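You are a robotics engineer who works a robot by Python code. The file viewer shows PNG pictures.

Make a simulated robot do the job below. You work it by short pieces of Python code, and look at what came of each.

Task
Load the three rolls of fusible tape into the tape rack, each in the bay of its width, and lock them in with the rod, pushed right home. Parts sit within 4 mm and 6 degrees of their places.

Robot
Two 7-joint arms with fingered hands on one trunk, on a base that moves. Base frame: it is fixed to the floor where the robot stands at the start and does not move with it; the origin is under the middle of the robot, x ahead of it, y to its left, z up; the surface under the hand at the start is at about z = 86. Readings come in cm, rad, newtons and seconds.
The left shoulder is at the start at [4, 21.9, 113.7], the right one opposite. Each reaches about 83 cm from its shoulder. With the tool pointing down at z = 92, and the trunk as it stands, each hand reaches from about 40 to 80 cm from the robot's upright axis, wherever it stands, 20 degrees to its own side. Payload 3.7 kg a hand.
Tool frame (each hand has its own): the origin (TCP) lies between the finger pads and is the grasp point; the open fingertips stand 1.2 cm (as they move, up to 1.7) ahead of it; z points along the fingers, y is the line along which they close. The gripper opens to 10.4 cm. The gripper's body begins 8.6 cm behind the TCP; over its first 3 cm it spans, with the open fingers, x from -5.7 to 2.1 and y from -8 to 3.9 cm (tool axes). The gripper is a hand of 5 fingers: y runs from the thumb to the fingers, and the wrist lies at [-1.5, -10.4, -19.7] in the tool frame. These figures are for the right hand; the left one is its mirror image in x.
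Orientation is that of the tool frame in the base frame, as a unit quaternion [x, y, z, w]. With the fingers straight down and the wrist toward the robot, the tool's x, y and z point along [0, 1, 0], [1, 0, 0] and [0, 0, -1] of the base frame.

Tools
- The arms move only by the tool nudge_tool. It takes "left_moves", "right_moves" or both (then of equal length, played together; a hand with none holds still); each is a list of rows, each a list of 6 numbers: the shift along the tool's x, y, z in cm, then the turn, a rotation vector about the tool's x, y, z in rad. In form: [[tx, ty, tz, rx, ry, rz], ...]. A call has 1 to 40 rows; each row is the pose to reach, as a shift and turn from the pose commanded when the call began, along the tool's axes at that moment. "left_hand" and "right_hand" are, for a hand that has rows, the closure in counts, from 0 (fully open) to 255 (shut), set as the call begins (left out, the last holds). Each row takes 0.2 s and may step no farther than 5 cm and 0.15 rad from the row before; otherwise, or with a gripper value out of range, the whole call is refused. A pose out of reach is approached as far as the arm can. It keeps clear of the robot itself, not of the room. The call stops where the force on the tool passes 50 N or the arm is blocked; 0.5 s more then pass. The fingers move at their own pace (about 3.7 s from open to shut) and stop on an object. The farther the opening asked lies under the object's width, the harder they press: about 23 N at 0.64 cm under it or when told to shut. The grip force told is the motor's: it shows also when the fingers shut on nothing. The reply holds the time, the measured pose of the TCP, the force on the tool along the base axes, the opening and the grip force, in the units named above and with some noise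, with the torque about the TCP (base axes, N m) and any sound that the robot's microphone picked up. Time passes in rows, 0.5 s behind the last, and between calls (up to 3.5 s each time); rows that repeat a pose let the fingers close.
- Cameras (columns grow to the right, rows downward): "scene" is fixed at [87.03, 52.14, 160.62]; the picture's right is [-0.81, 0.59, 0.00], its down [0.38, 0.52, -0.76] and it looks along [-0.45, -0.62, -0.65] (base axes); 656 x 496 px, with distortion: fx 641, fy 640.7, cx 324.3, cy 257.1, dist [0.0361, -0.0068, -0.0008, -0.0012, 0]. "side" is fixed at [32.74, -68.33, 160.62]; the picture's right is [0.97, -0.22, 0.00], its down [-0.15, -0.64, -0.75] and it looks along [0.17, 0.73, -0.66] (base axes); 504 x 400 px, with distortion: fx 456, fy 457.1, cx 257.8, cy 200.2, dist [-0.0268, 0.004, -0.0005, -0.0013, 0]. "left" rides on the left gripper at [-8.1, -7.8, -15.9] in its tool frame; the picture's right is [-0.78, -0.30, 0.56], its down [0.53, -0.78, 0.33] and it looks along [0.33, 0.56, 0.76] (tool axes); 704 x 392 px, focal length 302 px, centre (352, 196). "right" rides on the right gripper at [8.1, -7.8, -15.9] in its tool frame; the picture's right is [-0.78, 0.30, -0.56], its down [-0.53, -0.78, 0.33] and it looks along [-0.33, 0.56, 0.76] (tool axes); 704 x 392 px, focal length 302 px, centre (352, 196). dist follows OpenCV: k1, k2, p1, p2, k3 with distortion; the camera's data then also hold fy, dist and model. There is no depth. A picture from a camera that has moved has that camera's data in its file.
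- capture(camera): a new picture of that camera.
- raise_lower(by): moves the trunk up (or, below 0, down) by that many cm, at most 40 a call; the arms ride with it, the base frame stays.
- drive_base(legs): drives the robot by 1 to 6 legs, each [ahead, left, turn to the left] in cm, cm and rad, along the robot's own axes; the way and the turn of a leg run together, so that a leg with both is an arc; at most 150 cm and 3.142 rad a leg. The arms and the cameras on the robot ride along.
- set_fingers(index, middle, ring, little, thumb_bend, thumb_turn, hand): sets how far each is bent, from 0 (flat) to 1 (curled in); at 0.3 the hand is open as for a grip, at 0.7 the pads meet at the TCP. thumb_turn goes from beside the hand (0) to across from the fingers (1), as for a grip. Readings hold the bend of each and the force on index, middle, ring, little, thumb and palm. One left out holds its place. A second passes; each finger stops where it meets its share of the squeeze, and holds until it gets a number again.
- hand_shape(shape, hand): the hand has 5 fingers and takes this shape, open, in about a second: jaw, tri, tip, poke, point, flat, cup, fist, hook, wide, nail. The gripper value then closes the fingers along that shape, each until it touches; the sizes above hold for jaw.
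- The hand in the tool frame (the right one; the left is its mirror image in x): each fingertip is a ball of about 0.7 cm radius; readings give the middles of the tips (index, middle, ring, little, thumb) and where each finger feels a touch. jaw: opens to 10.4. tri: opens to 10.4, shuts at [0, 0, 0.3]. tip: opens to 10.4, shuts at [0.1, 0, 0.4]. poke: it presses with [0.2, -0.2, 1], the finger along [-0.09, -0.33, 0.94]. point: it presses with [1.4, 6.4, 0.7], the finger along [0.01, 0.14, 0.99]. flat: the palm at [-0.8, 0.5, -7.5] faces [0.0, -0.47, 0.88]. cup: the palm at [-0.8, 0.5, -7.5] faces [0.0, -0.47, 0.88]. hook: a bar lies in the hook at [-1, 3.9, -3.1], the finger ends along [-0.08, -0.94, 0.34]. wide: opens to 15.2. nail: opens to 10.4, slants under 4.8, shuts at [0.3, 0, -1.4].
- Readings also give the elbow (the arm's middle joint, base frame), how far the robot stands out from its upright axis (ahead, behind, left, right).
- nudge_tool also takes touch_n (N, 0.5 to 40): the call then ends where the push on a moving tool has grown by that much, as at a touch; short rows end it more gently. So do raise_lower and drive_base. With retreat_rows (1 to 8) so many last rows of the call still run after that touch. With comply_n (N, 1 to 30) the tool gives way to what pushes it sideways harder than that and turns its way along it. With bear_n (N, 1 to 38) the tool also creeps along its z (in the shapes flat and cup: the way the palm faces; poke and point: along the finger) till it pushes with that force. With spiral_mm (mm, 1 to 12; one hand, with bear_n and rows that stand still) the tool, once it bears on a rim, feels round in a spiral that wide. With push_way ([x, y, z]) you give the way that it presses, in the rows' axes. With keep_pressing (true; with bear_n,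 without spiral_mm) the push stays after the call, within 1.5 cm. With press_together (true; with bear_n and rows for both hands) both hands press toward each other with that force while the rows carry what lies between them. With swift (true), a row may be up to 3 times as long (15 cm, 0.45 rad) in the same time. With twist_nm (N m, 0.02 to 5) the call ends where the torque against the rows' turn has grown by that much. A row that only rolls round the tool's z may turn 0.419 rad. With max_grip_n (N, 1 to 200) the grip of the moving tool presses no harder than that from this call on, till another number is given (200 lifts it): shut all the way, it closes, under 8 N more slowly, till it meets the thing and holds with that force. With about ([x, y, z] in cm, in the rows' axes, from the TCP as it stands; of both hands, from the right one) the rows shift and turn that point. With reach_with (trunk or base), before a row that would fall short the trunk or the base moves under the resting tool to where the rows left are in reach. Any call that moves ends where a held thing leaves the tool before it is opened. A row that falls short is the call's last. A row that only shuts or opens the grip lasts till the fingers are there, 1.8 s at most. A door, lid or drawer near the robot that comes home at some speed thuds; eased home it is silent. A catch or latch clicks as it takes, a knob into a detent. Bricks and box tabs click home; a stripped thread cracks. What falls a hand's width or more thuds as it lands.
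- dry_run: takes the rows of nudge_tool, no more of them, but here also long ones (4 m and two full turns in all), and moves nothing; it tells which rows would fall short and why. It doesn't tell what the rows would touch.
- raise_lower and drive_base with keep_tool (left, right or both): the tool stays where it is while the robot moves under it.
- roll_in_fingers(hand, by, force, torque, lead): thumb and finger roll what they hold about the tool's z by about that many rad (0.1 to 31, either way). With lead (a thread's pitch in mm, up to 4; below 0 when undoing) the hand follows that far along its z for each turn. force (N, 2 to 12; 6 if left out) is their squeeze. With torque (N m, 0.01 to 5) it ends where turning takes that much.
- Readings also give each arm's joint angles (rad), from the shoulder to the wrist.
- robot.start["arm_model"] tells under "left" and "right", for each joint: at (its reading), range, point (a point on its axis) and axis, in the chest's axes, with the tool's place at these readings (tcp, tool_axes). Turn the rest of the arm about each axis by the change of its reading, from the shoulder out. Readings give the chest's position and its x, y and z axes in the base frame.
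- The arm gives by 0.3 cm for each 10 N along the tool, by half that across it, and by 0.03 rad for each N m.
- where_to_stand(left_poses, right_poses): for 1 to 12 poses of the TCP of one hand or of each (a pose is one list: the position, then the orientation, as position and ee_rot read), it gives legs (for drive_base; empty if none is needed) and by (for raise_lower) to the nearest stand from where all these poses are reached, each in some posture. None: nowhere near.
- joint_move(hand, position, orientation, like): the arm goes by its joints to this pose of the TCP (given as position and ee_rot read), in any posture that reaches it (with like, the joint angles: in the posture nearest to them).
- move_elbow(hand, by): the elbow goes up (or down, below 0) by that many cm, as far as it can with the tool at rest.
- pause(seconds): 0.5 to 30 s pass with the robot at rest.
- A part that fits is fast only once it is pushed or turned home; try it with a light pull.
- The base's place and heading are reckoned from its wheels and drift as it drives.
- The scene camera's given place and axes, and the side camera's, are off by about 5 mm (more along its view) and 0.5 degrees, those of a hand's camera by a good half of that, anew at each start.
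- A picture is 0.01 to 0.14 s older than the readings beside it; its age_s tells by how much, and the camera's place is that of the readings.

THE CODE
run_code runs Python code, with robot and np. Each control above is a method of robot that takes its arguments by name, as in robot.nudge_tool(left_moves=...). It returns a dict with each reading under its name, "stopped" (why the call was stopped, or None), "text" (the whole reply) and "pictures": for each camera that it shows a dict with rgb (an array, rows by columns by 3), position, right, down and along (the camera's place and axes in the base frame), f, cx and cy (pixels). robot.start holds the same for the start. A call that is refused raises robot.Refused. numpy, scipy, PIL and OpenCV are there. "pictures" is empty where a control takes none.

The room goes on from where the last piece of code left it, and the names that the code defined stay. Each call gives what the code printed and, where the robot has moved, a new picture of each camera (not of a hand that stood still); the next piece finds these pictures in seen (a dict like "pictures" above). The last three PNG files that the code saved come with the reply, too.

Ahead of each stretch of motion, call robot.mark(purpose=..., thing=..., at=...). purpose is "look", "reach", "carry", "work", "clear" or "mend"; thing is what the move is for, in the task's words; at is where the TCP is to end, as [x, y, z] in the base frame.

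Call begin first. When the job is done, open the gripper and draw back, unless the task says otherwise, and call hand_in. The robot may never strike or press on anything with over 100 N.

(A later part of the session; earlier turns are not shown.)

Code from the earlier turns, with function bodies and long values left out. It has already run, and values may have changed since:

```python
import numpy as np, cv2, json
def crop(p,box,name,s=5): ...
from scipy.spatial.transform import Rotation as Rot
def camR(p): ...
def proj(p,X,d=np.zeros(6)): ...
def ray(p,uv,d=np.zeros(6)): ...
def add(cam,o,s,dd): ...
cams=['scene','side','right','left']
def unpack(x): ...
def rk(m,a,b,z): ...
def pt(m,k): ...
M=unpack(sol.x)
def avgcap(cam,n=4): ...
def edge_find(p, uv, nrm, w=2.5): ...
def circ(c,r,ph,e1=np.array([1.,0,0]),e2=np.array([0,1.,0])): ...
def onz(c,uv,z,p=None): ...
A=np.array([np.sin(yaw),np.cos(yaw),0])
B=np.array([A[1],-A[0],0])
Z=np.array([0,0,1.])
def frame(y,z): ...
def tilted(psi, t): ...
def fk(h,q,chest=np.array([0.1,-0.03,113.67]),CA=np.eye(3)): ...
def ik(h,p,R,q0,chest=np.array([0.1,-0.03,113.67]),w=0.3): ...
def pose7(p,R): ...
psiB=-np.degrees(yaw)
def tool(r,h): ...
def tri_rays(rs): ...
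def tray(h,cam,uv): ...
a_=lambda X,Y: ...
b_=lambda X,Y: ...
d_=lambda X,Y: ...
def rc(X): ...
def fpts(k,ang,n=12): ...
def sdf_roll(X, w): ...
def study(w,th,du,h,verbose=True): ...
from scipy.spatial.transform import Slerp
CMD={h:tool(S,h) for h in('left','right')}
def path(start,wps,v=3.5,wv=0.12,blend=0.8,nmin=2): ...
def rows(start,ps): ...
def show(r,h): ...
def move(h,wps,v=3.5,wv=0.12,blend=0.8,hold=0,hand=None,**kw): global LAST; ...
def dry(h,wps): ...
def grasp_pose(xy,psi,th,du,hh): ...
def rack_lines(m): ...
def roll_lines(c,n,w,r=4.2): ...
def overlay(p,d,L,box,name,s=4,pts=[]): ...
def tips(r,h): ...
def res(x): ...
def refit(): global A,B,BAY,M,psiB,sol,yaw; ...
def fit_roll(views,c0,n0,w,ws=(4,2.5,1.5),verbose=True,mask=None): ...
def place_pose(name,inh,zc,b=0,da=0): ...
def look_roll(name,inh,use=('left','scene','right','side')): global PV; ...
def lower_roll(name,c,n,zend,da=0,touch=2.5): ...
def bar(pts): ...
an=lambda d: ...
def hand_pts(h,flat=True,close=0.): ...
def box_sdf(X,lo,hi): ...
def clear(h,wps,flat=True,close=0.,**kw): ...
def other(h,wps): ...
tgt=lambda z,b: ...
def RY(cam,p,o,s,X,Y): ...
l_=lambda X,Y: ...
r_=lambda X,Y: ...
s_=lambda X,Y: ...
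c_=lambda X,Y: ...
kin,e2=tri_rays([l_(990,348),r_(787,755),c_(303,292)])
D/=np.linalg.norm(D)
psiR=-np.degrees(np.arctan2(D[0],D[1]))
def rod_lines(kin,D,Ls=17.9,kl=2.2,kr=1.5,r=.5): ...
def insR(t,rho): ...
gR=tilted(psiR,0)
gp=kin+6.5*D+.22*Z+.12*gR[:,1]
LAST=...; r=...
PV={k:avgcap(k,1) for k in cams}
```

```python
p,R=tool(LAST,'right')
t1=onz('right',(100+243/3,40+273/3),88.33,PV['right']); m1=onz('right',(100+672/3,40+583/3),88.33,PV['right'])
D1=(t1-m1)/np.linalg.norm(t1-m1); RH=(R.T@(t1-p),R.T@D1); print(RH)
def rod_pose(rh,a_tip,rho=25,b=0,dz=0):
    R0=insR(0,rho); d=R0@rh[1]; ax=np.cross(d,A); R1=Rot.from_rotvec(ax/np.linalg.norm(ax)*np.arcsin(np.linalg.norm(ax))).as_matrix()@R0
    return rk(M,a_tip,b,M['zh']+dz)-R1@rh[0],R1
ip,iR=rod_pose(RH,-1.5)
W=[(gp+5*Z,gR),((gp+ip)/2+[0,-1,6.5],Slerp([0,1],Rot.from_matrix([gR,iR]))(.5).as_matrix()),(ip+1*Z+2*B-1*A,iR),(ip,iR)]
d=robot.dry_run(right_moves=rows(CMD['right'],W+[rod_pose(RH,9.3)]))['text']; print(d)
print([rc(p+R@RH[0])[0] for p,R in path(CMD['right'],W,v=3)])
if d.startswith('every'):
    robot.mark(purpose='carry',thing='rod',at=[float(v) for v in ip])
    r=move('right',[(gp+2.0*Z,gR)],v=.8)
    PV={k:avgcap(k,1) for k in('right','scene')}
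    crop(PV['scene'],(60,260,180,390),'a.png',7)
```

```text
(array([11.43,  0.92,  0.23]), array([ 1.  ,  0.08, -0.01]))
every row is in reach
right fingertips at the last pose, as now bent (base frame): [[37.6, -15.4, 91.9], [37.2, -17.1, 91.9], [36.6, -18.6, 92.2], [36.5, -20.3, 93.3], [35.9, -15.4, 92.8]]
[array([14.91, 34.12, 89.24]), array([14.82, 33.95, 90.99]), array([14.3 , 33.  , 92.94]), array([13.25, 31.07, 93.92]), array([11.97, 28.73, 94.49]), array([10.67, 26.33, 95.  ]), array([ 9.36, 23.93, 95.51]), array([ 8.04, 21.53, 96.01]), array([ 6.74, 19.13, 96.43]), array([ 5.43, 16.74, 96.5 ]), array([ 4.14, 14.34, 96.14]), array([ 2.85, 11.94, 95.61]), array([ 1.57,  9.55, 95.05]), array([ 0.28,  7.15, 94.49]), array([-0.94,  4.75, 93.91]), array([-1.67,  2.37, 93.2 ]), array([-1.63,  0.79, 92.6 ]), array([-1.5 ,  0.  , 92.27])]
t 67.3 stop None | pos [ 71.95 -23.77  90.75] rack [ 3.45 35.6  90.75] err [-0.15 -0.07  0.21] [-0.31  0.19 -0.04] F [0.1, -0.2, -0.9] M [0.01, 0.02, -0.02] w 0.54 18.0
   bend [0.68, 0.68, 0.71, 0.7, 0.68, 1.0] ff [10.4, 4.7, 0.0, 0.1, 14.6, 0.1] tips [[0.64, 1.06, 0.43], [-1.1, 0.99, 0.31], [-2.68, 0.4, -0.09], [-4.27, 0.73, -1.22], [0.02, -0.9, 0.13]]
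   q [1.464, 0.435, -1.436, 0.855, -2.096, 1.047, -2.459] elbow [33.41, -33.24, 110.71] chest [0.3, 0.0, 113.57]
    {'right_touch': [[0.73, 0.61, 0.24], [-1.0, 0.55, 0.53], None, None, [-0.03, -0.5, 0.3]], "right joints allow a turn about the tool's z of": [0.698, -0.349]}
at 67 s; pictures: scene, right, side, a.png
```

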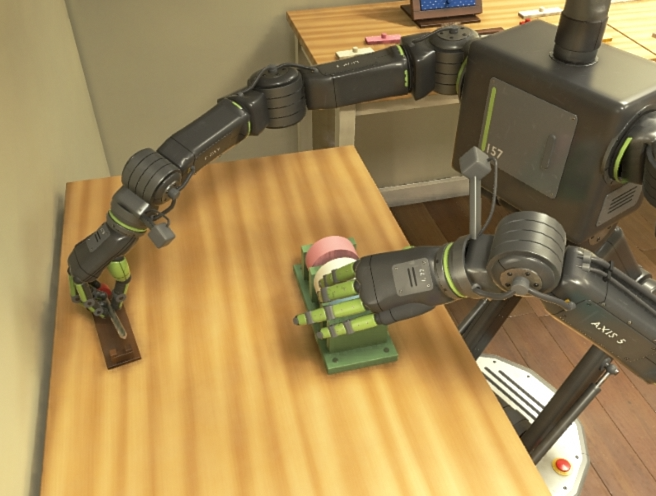

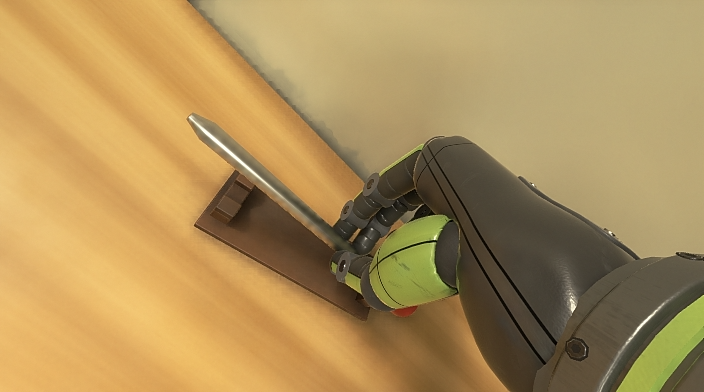

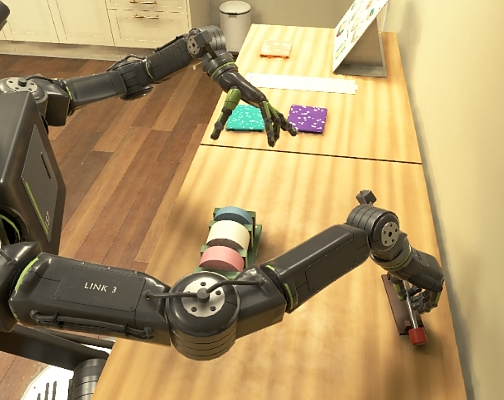

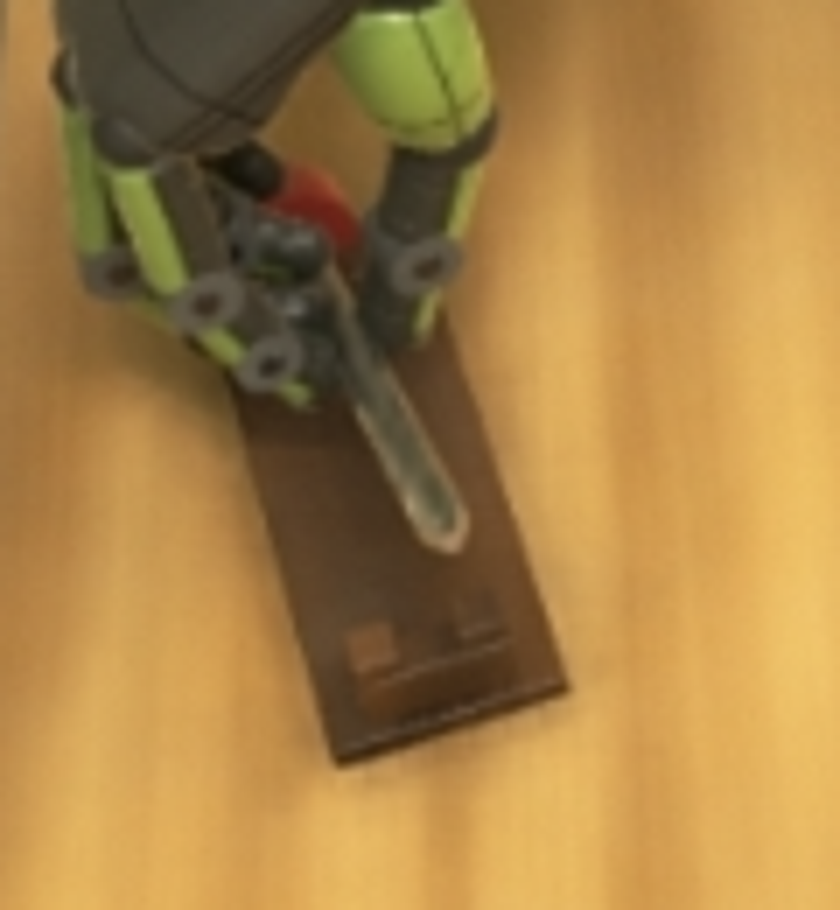

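```python
PV={k:avgcap(k,2) for k in cams}
crop(PV['right'],(170,90,450,330),'a.png',4)
crop(PV['left'],(335,85,455,155),'b.png',9)
crop(PV['side'],(370,260,460,355),'c.png',9)
```

```text
at 67 s; pictures: a.png, b.png, c.png
```

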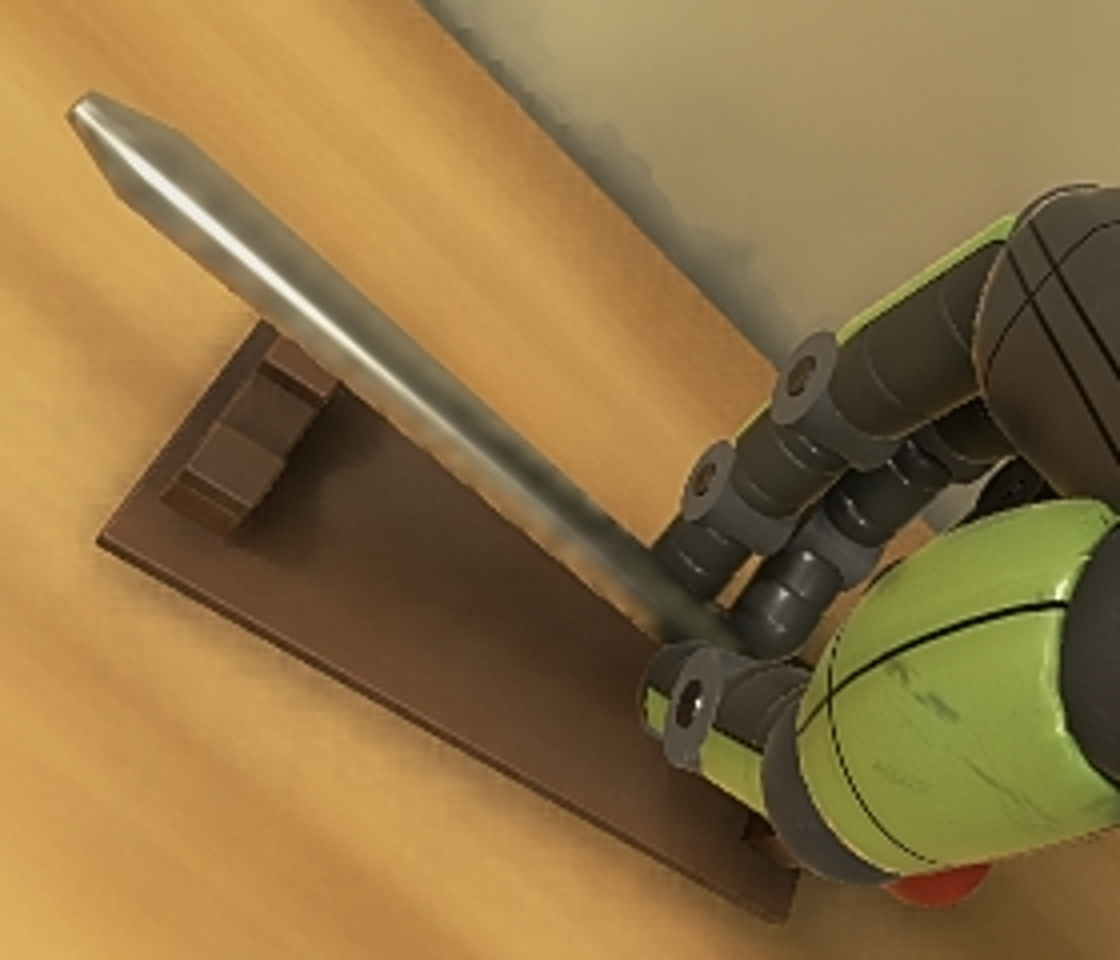

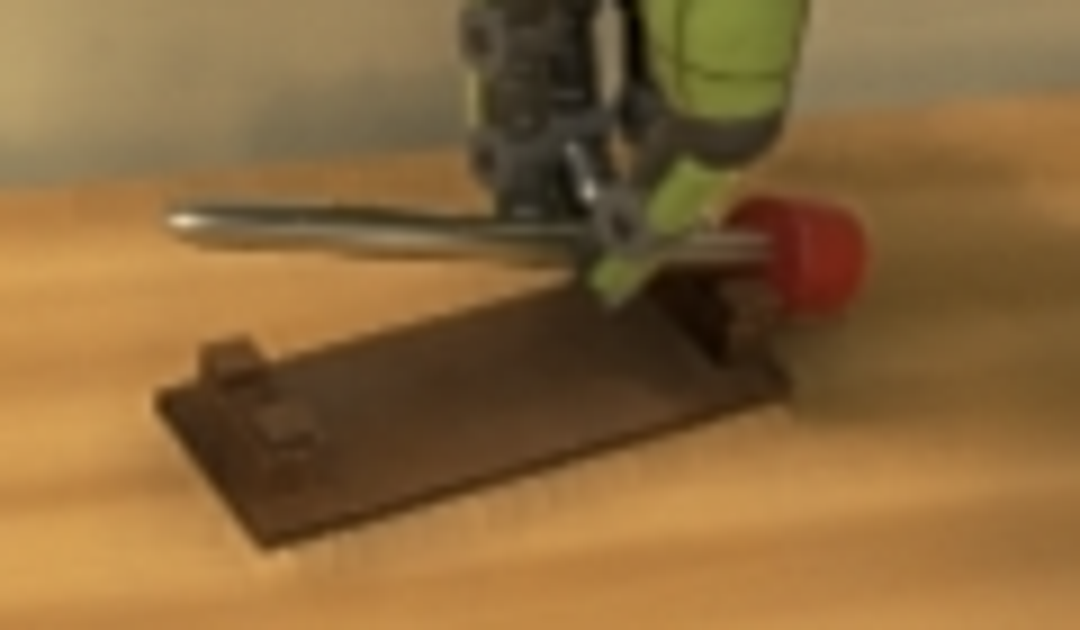

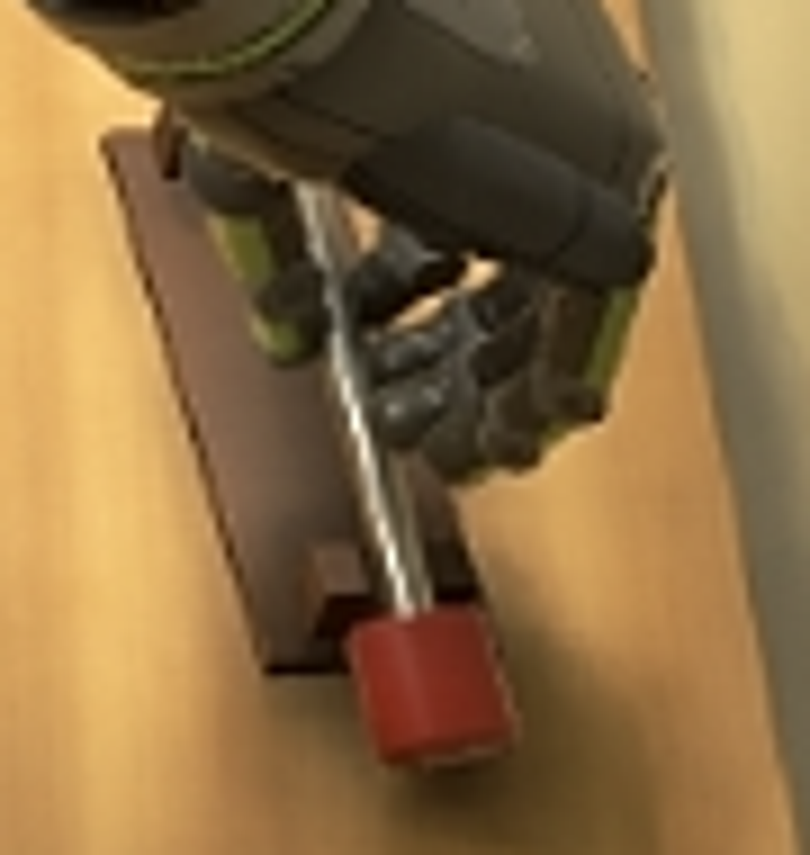

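```python
t2,e=tri_rays([RY('right',PV['right'],(170,90),4,80,103),RY('left',PV['left'],(335,85),9,165,221)]); 
k2,e2=tri_rays([RY('side',PV['side'],(370,260),9,415,620),RY('left',PV['left'],(335,85),9,768,250)])
p,R=tool(LAST,'right'); D2=(t2-k2)/np.linalg.norm(t2-k2)
print(t2,e,k2,e2,np.linalg.norm(t2-k2),'in hand',R.T@(t2-p),R.T@D2,np.degrees(np.arcsin(D2[2])))
old=PV
r=robot.pause(seconds=2); LAST=r; show(r,'right')
PV={k:avgcap(k,2) for k in cams}
crop(PV['right'],(170,90,450,330),'a.png',4)
crop(PV['left'],(335,85,455,155),'b.png',9)
```

```text
[ 73.3  -12.98  94.01] 0.1595314285728177 [ 71.01 -29.68  88.36] 0.13386287094316315 17.78338287065955 in hand [10.85 -0.44 -3.32] [ 0.95 -0.03 -0.32] 18.53943655603334
t 69.3 stop None | pos [ 71.99 -23.76  90.74] rack [ 3.47 35.64 90.74] err [-0.11 -0.06  0.2 ] [-0.32  0.03  0.03] F [0.1, 0.0, -0.7] M [-0.04, -0.07, -0.02] w 0.54 18.0
   bend [0.68, 0.69, 0.72, 0.7, 0.68, 1.0] ff [10.4, 4.4, 0.0, 0.0, 14.5, 0.1] tips [[0.64, 1.06, 0.43], [-1.1, 0.99, 0.31], [-2.72, 0.16, -0.07], [-4.27, 0.73, -1.22], [0.02, -0.9, 0.13]]
   q [1.464, 0.433, -1.436, 0.855, -2.096, 1.045, -2.459] elbow [33.64, -33.39, 110.89] chest [0.32, -0.01, 113.57]
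    {'left_mean force': [0.07, -0.01, -0.15], 'right_mean force': [-0.23, -0.21, -0.88], 'right_touch': [[0.67, 0.5, 0.39], [-1.01, 0.62, 0.61], None, None, [0.14, -0.43, 0.31]]}
at 69 s; pictures: scene, side, a.png, b.png
```

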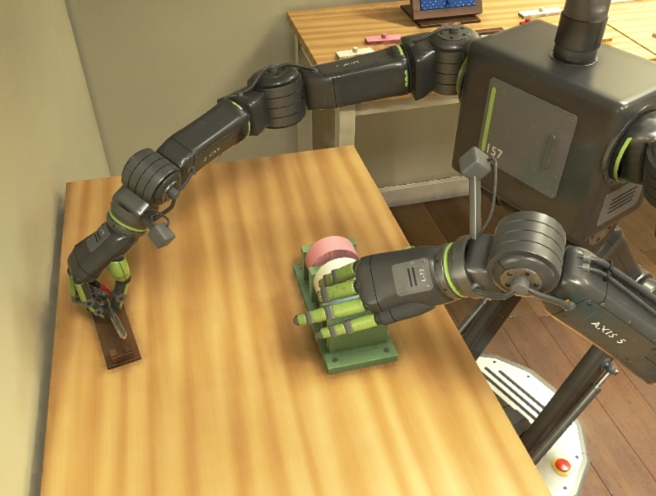

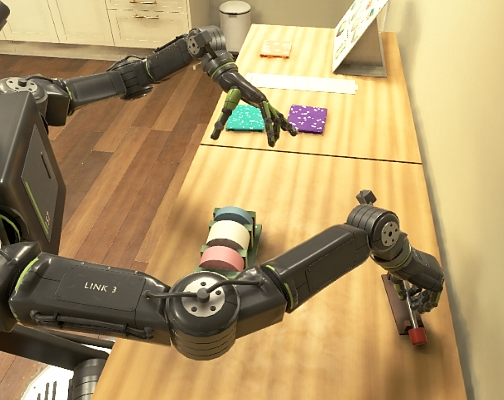

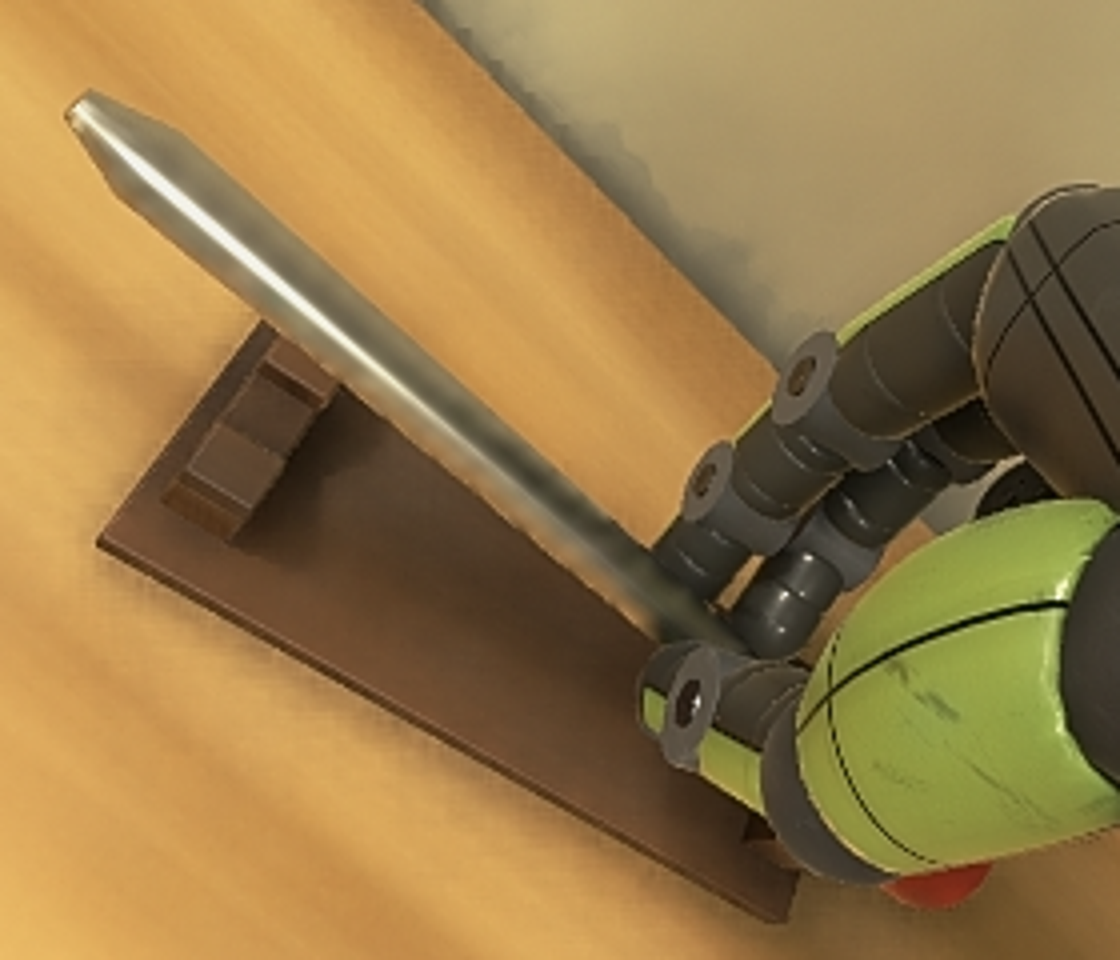

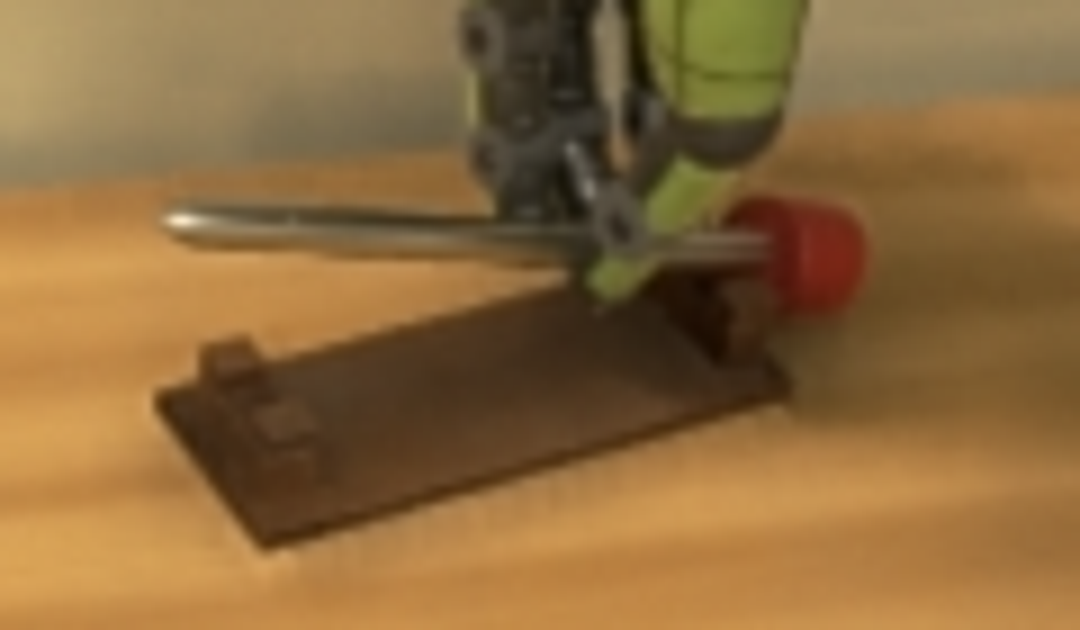

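```python
RH=(R.T@(t2-p),R.T@D2)
ip,iR=rod_pose(RH,-1.5)
SL=Slerp([0,1],Rot.from_matrix([gR,iR]))
W=[(gp+7*Z,SL(.08).as_matrix()),((gp+ip)/2+[0,-1,7],SL(.55).as_matrix()),(ip+1*Z+2.5*B-1*A,iR),(ip,iR)]
d=robot.dry_run(right_moves=rows(CMD['right'],W+[rod_pose(RH,8.7)]))['text']; print(d)
print([np.r_[rc(p+R@RH[0])[0],(p+R@(RH[0]-20*RH[1]))[2]] for p,R in path(CMD['right'],W,v=3)])
if d.startswith('every'):
    robot.mark(purpose='carry',thing='rod',at=[float(v) for v in ip])
    r=move('right',W,v=2.8,wv=.1)
    PV={k:avgcap(k,3) for k in cams}
    def show_rod():
        p,R=tool(LAST,'right'); t=p+R@RH[0]; Dn=R@RH[1]; print('expected tip',rc(t)[0],np.round([Dn@B,Dn[2]],3).tolist())
        L=rack_lines(M)[:5]+rod_lines(t-17.9*Dn,Dn,kr=1.3)+[circ(rk(M,0,0,M['zh']),.6,np.linspace(0,2*np.pi,30),B,Z)]
        overlay(PV['right'],M['d']['right'],L,(70,0,450,330),'a.png',3)
        overlay(PV['side'],M['d']['side'],L,(130,250,270,390),'b.png',7)
        overlay(PV['scene'],M['d']['scene'],L,(265,160,385,280),'c.png',8)
    show_rod()
```

```text
every row is in reach
right fingertips at the last pose, as now bent (base frame): [[37.5, -16.1, 91.7], [37.1, -17.7, 92.3], [36.3, -18.8, 93.5], [36.8, -20.3, 94.7], [35.9, -16.0, 92.8]]
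[array([14.07, 32.96, 94.74, 88.35]), array([14.03, 32.88, 96.36, 90.14]), array([13.6 , 32.06, 98.06, 92.12]), array([12.64, 30.24, 98.67, 93.08]), array([11.44, 27.98, 98.8 , 93.61]), array([10.21, 25.66, 98.87, 94.08]), array([ 8.96, 23.34, 98.93, 94.55]), array([ 7.71, 21.  , 98.97, 95.02]), array([ 6.45, 18.67, 98.92, 95.42]), array([ 5.19, 16.35, 98.56, 95.52]), array([ 3.92, 14.05, 97.82, 95.26]), array([ 2.66, 11.75, 96.93, 94.87]), array([ 1.38,  9.45, 96.02, 94.46]), array([ 0.1 ,  7.13, 95.11, 94.06]), array([-1.09,  4.81, 94.19, 93.63]), array([-1.73,  2.43, 93.24, 93.07]), array([-1.64,  0.82, 92.6 , 92.55]), array([-1.5 ,  0.  , 92.27, 92.27])]
t 73.6 stop None | pos [ 32.81 -25.76  92.76] rack [-12.93  -0.    92.76] err [-0.29  0.03  0.21] [-0.   -0.11 -0.08] F [0.1, -0.2, -0.5] M [-0.02, -0.02, 0.0] w 0.43 18.1
   bend [0.68, 0.71, 0.71, 0.7, 0.69, 1.0] ff [13.4, 0.1, 0.1, 0.0, 13.0, 0.0] tips [[0.86, 0.94, 0.39], [-1.17, 0.49, 0.15], [-2.66, 0.31, -0.06], [-4.27, 0.73, -1.22], [-0.12, -0.67, 0.24]]
   q [1.663, 1.011, -1.639, 2.271, -1.744, 1.84, -1.674] elbow [22.39, -47.65, 115.44] chest [0.21, -0.05, 113.38]
    {'right_touch': [[0.7, 0.54, 0.22], None, None, None, [0.22, -0.29, 0.25]], "right joints allow a turn about the tool's z of": [5.061, -1.047]}
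expected tip [-1.58 -0.26 92.49] [0.001, 0.001]
at 74 s; pictures: scene, right, side, a.png, b.png, c.png
```

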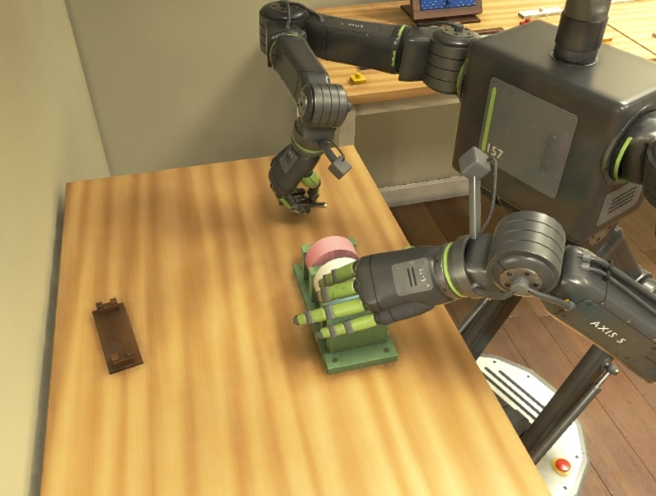

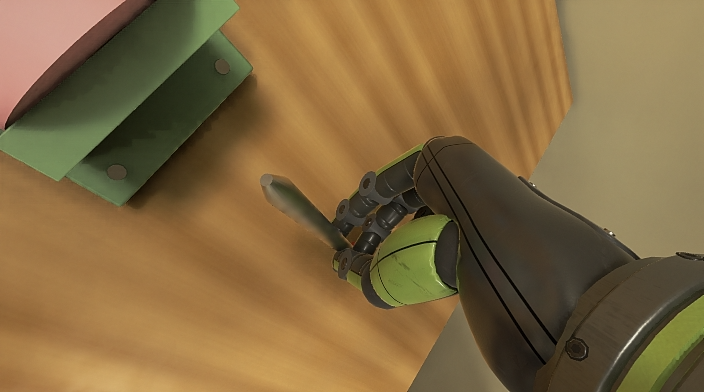

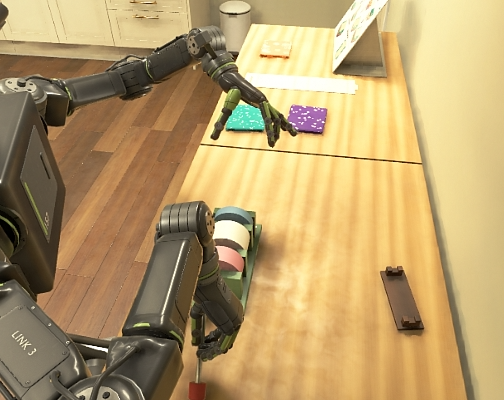

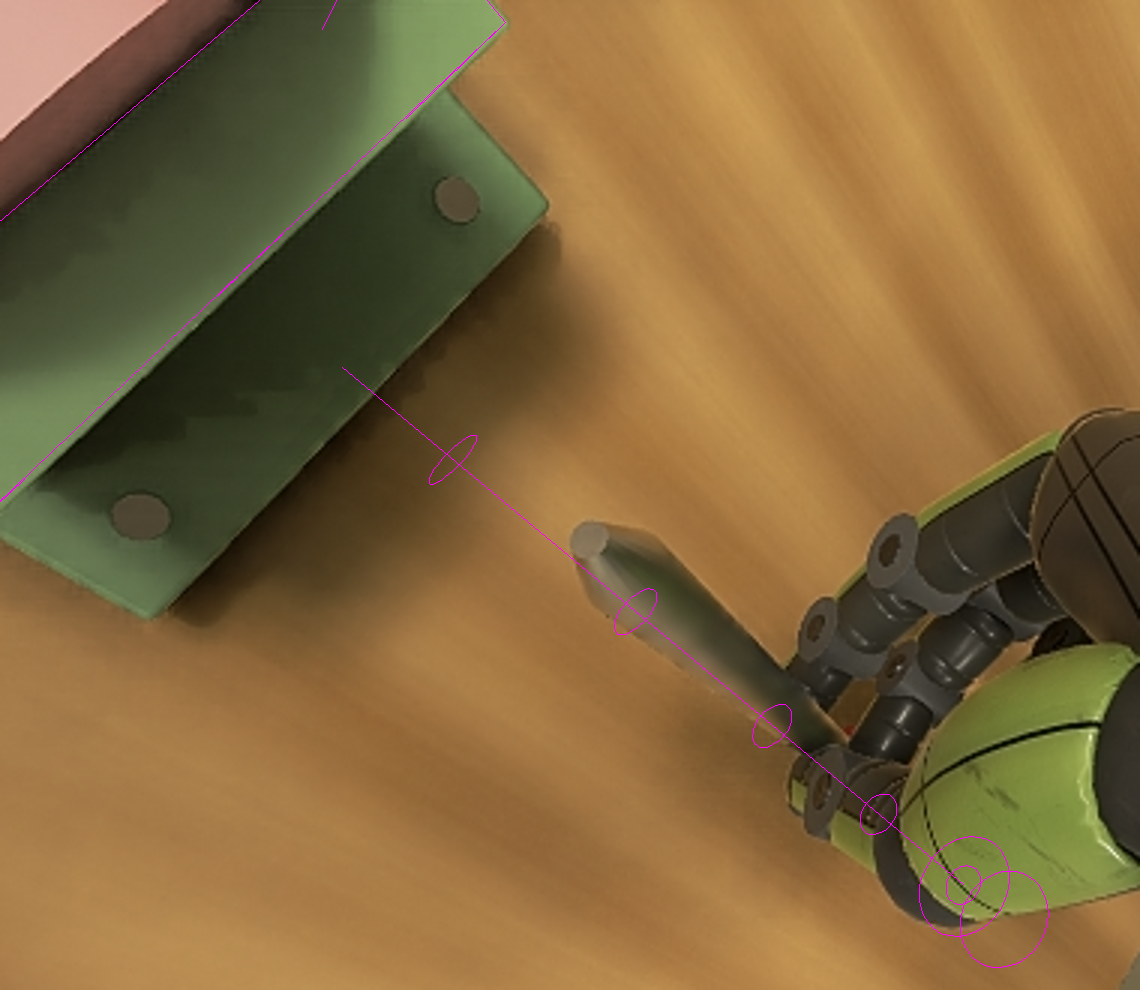

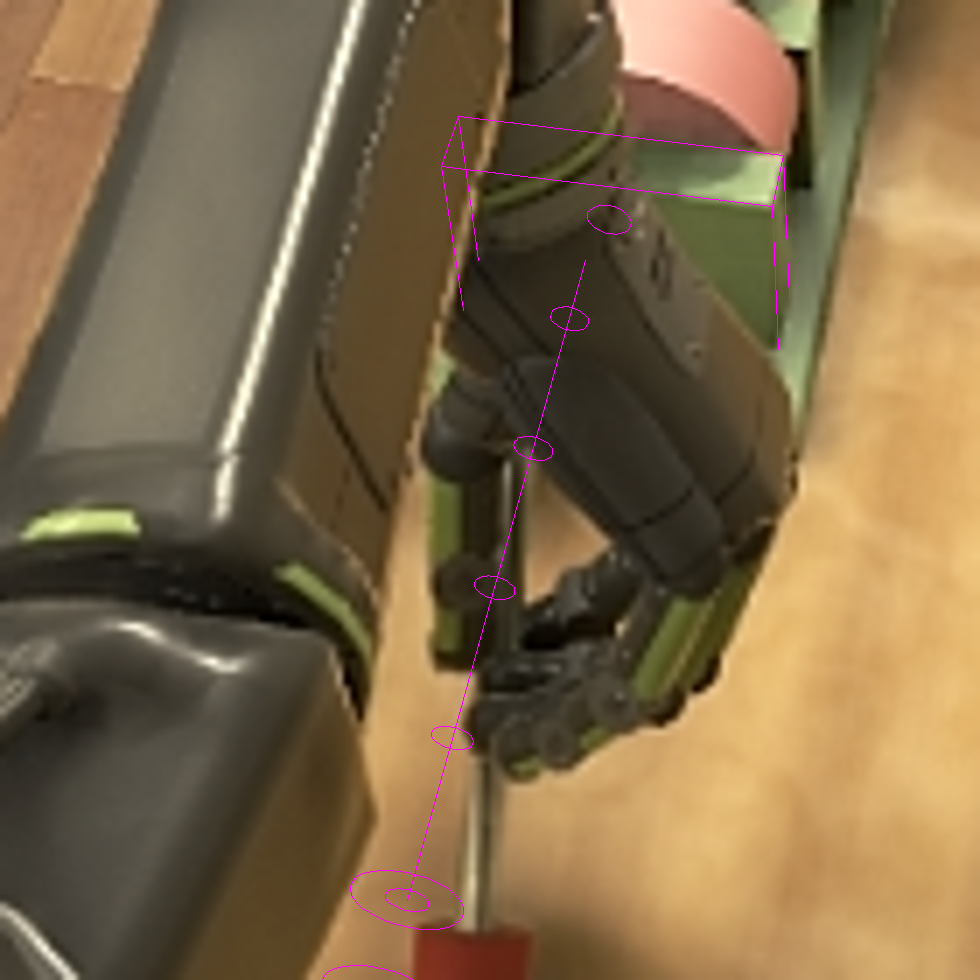

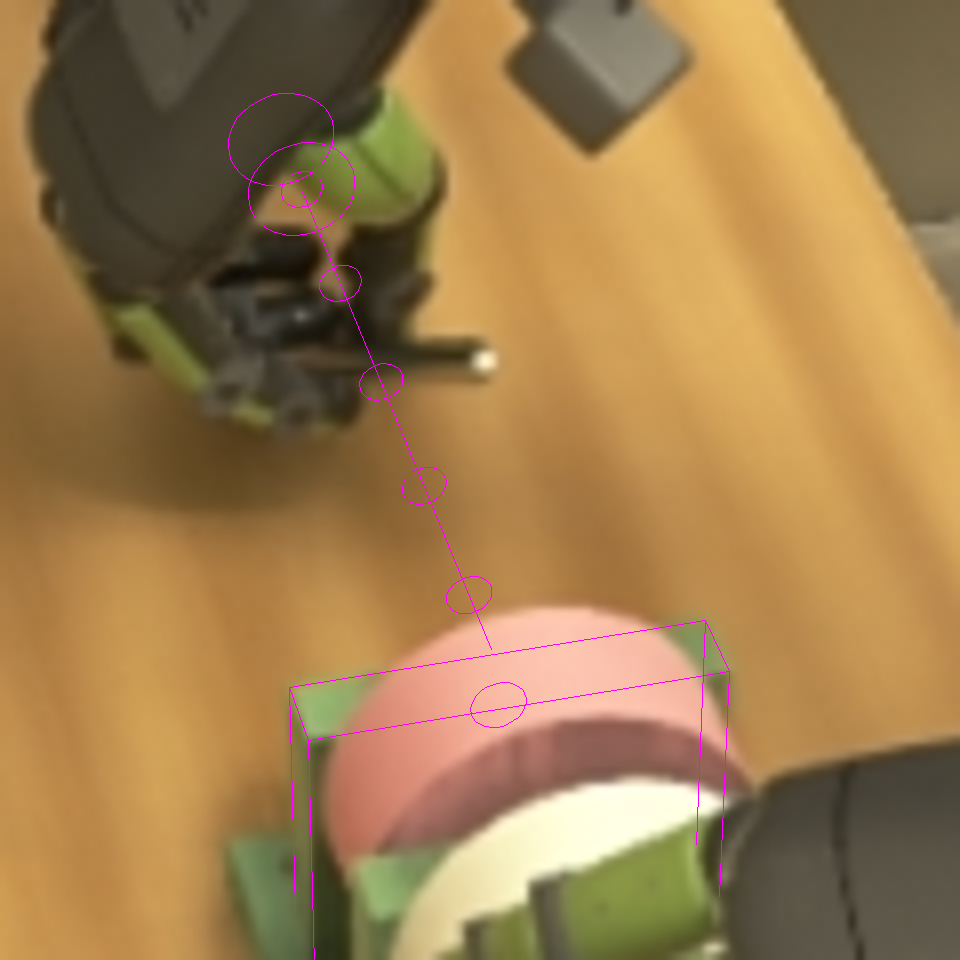

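```python
PR3=dict(PV); R3=LAST
p,R=tool(LAST,'right')
t3,e=tri_rays([RY('right',PV['right'],(70,0),3,589,540),RY('scene',PV['scene'],(265,160),8,484,360)])
tt=R.T@(t3-p); g=np.array([.4,.14,.28]); d3=(tt-g)/np.linalg.norm(tt-g)
print(rc(t3)[0],e,tt,np.linalg.norm(tt-g),d3,'world',[(R@d3)@v for v in(A,B,Z)],'knob end',rc(t3-20.1*R@d3)[0])
cam=np.array([8.1,-7.8,-15.9])-g; print('cam along',cam@d3,'radial',np.linalg.norm(np.cross(cam,d3)))
RH=(tt,d3); Dn=R@d3
L=rod_lines(t3-17.9*Dn,Dn,kr=1.3)
overlay(PV['left'],M['d']['left'],L,(540,150,704,310),'a.png',6)
overlay(PV['side'],M['d']['side'],L,(160,290,260,400),'b.png',8)
crop(PV['right'],(250,160,420,310),'c.png',6)
```

```text
[-3.49 -0.57 98.62] 0.0034110613231388273 [ 7.21 -3.22 -7.83] 11.106831315722301 [ 0.61 -0.3  -0.73] world [np.float64(0.8236347529697141), np.float64(-0.048547992481732055), np.float64(0.5650388359453813)] knob end [-20.05   0.4   87.26]
cam along 18.932659311483196 radial 5.067584374759697
at 74 s; pictures: a.png, b.png, c.png
```

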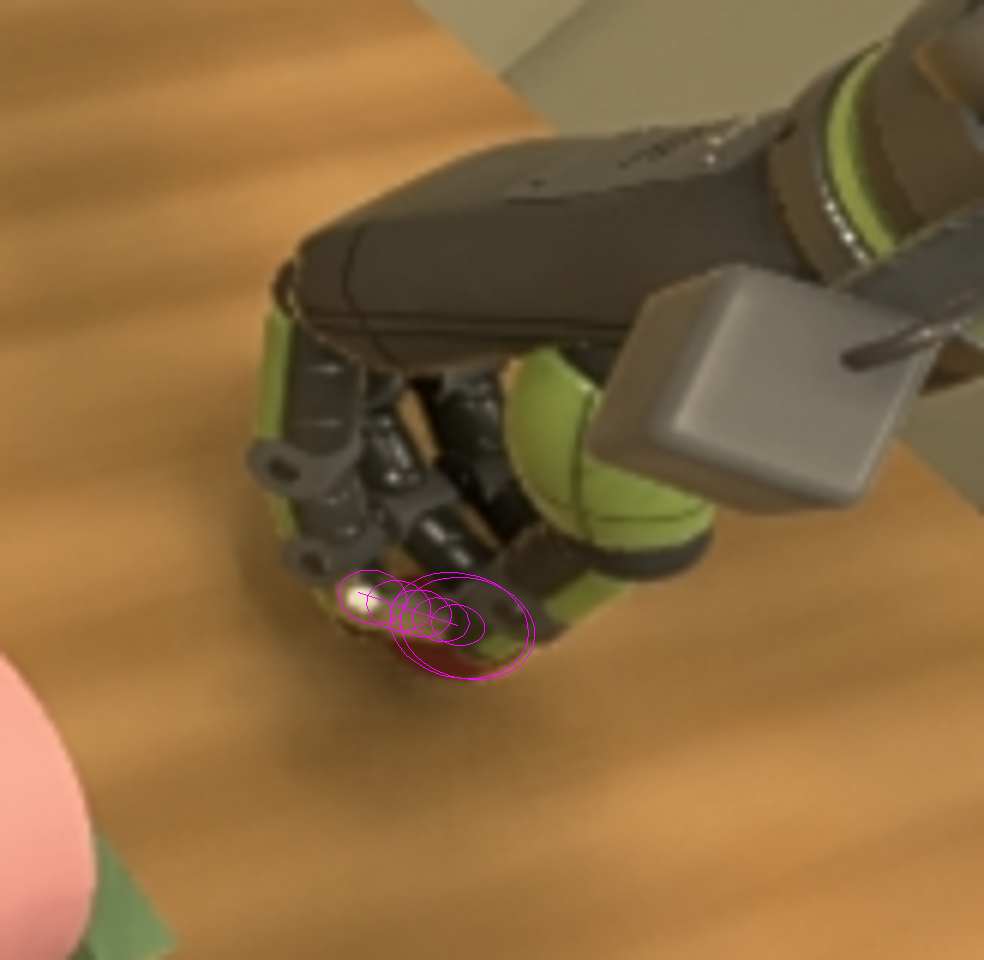

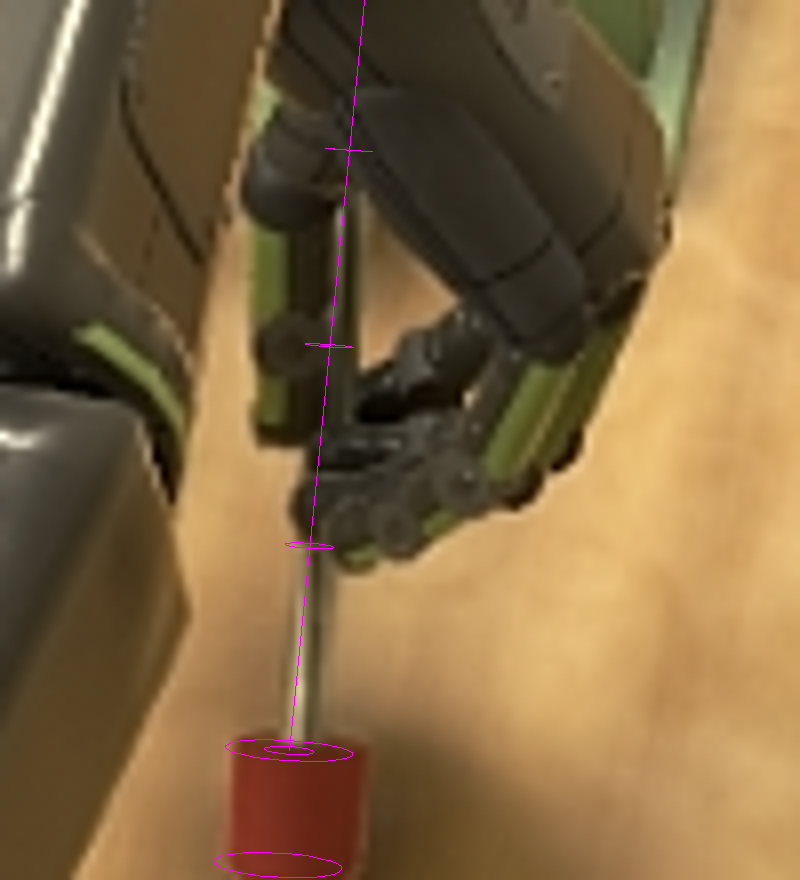

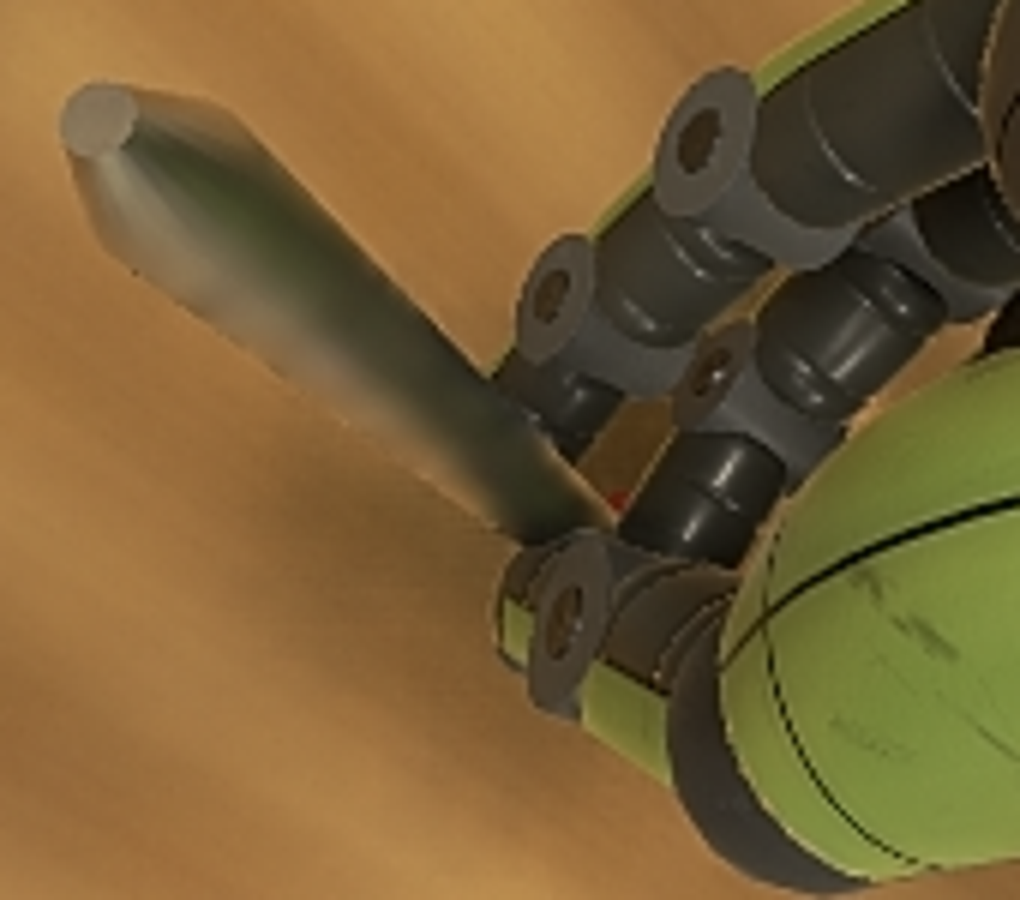

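```python
r=robot.pause(seconds=1.5); LAST=r; show(r,'right')
PV={k:avgcap(k,2) for k in cams}
crop(PV['right'],(250,160,420,310),'c.png',6)
crop(PV['side'],(150,320,260,400),'b.png',9)
```

```text
t 75.1 stop None | pos [ 32.85 -25.77  92.77] rack [-12.92   0.04  92.77] err [-0.25  0.02  0.22] [-0.   -0.11 -0.08] F [0.9, -0.7, -0.8] M [-0.01, 0.03, 0.0] w 0.24 18.0
   bend [0.68, 0.72, 0.72, 0.71, 0.7, 1.0] ff [14.9, 0.0, 0.0, 0.0, 14.5, 0.0] tips [[1.04, 0.89, 0.33], [-1.11, 0.36, 0.03], [-2.74, 0.24, -0.13], [-4.27, 0.73, -1.22], [0.0, -0.66, 0.21]]
   q [1.663, 1.011, -1.639, 2.269, -1.744, 1.84, -1.676] elbow [22.39, -47.65, 115.44] chest [0.21, -0.05, 113.38]
    {'left_mean force': [0.1, -0.02, -0.11], 'right_mean force': [-0.07, -0.16, -0.47], 'right_touch': [[0.77, 0.43, 0.38], None, None, None, [0.37, -0.27, 0.33]]}
at 75 s; pictures: scene, side, c.png, b.png
```

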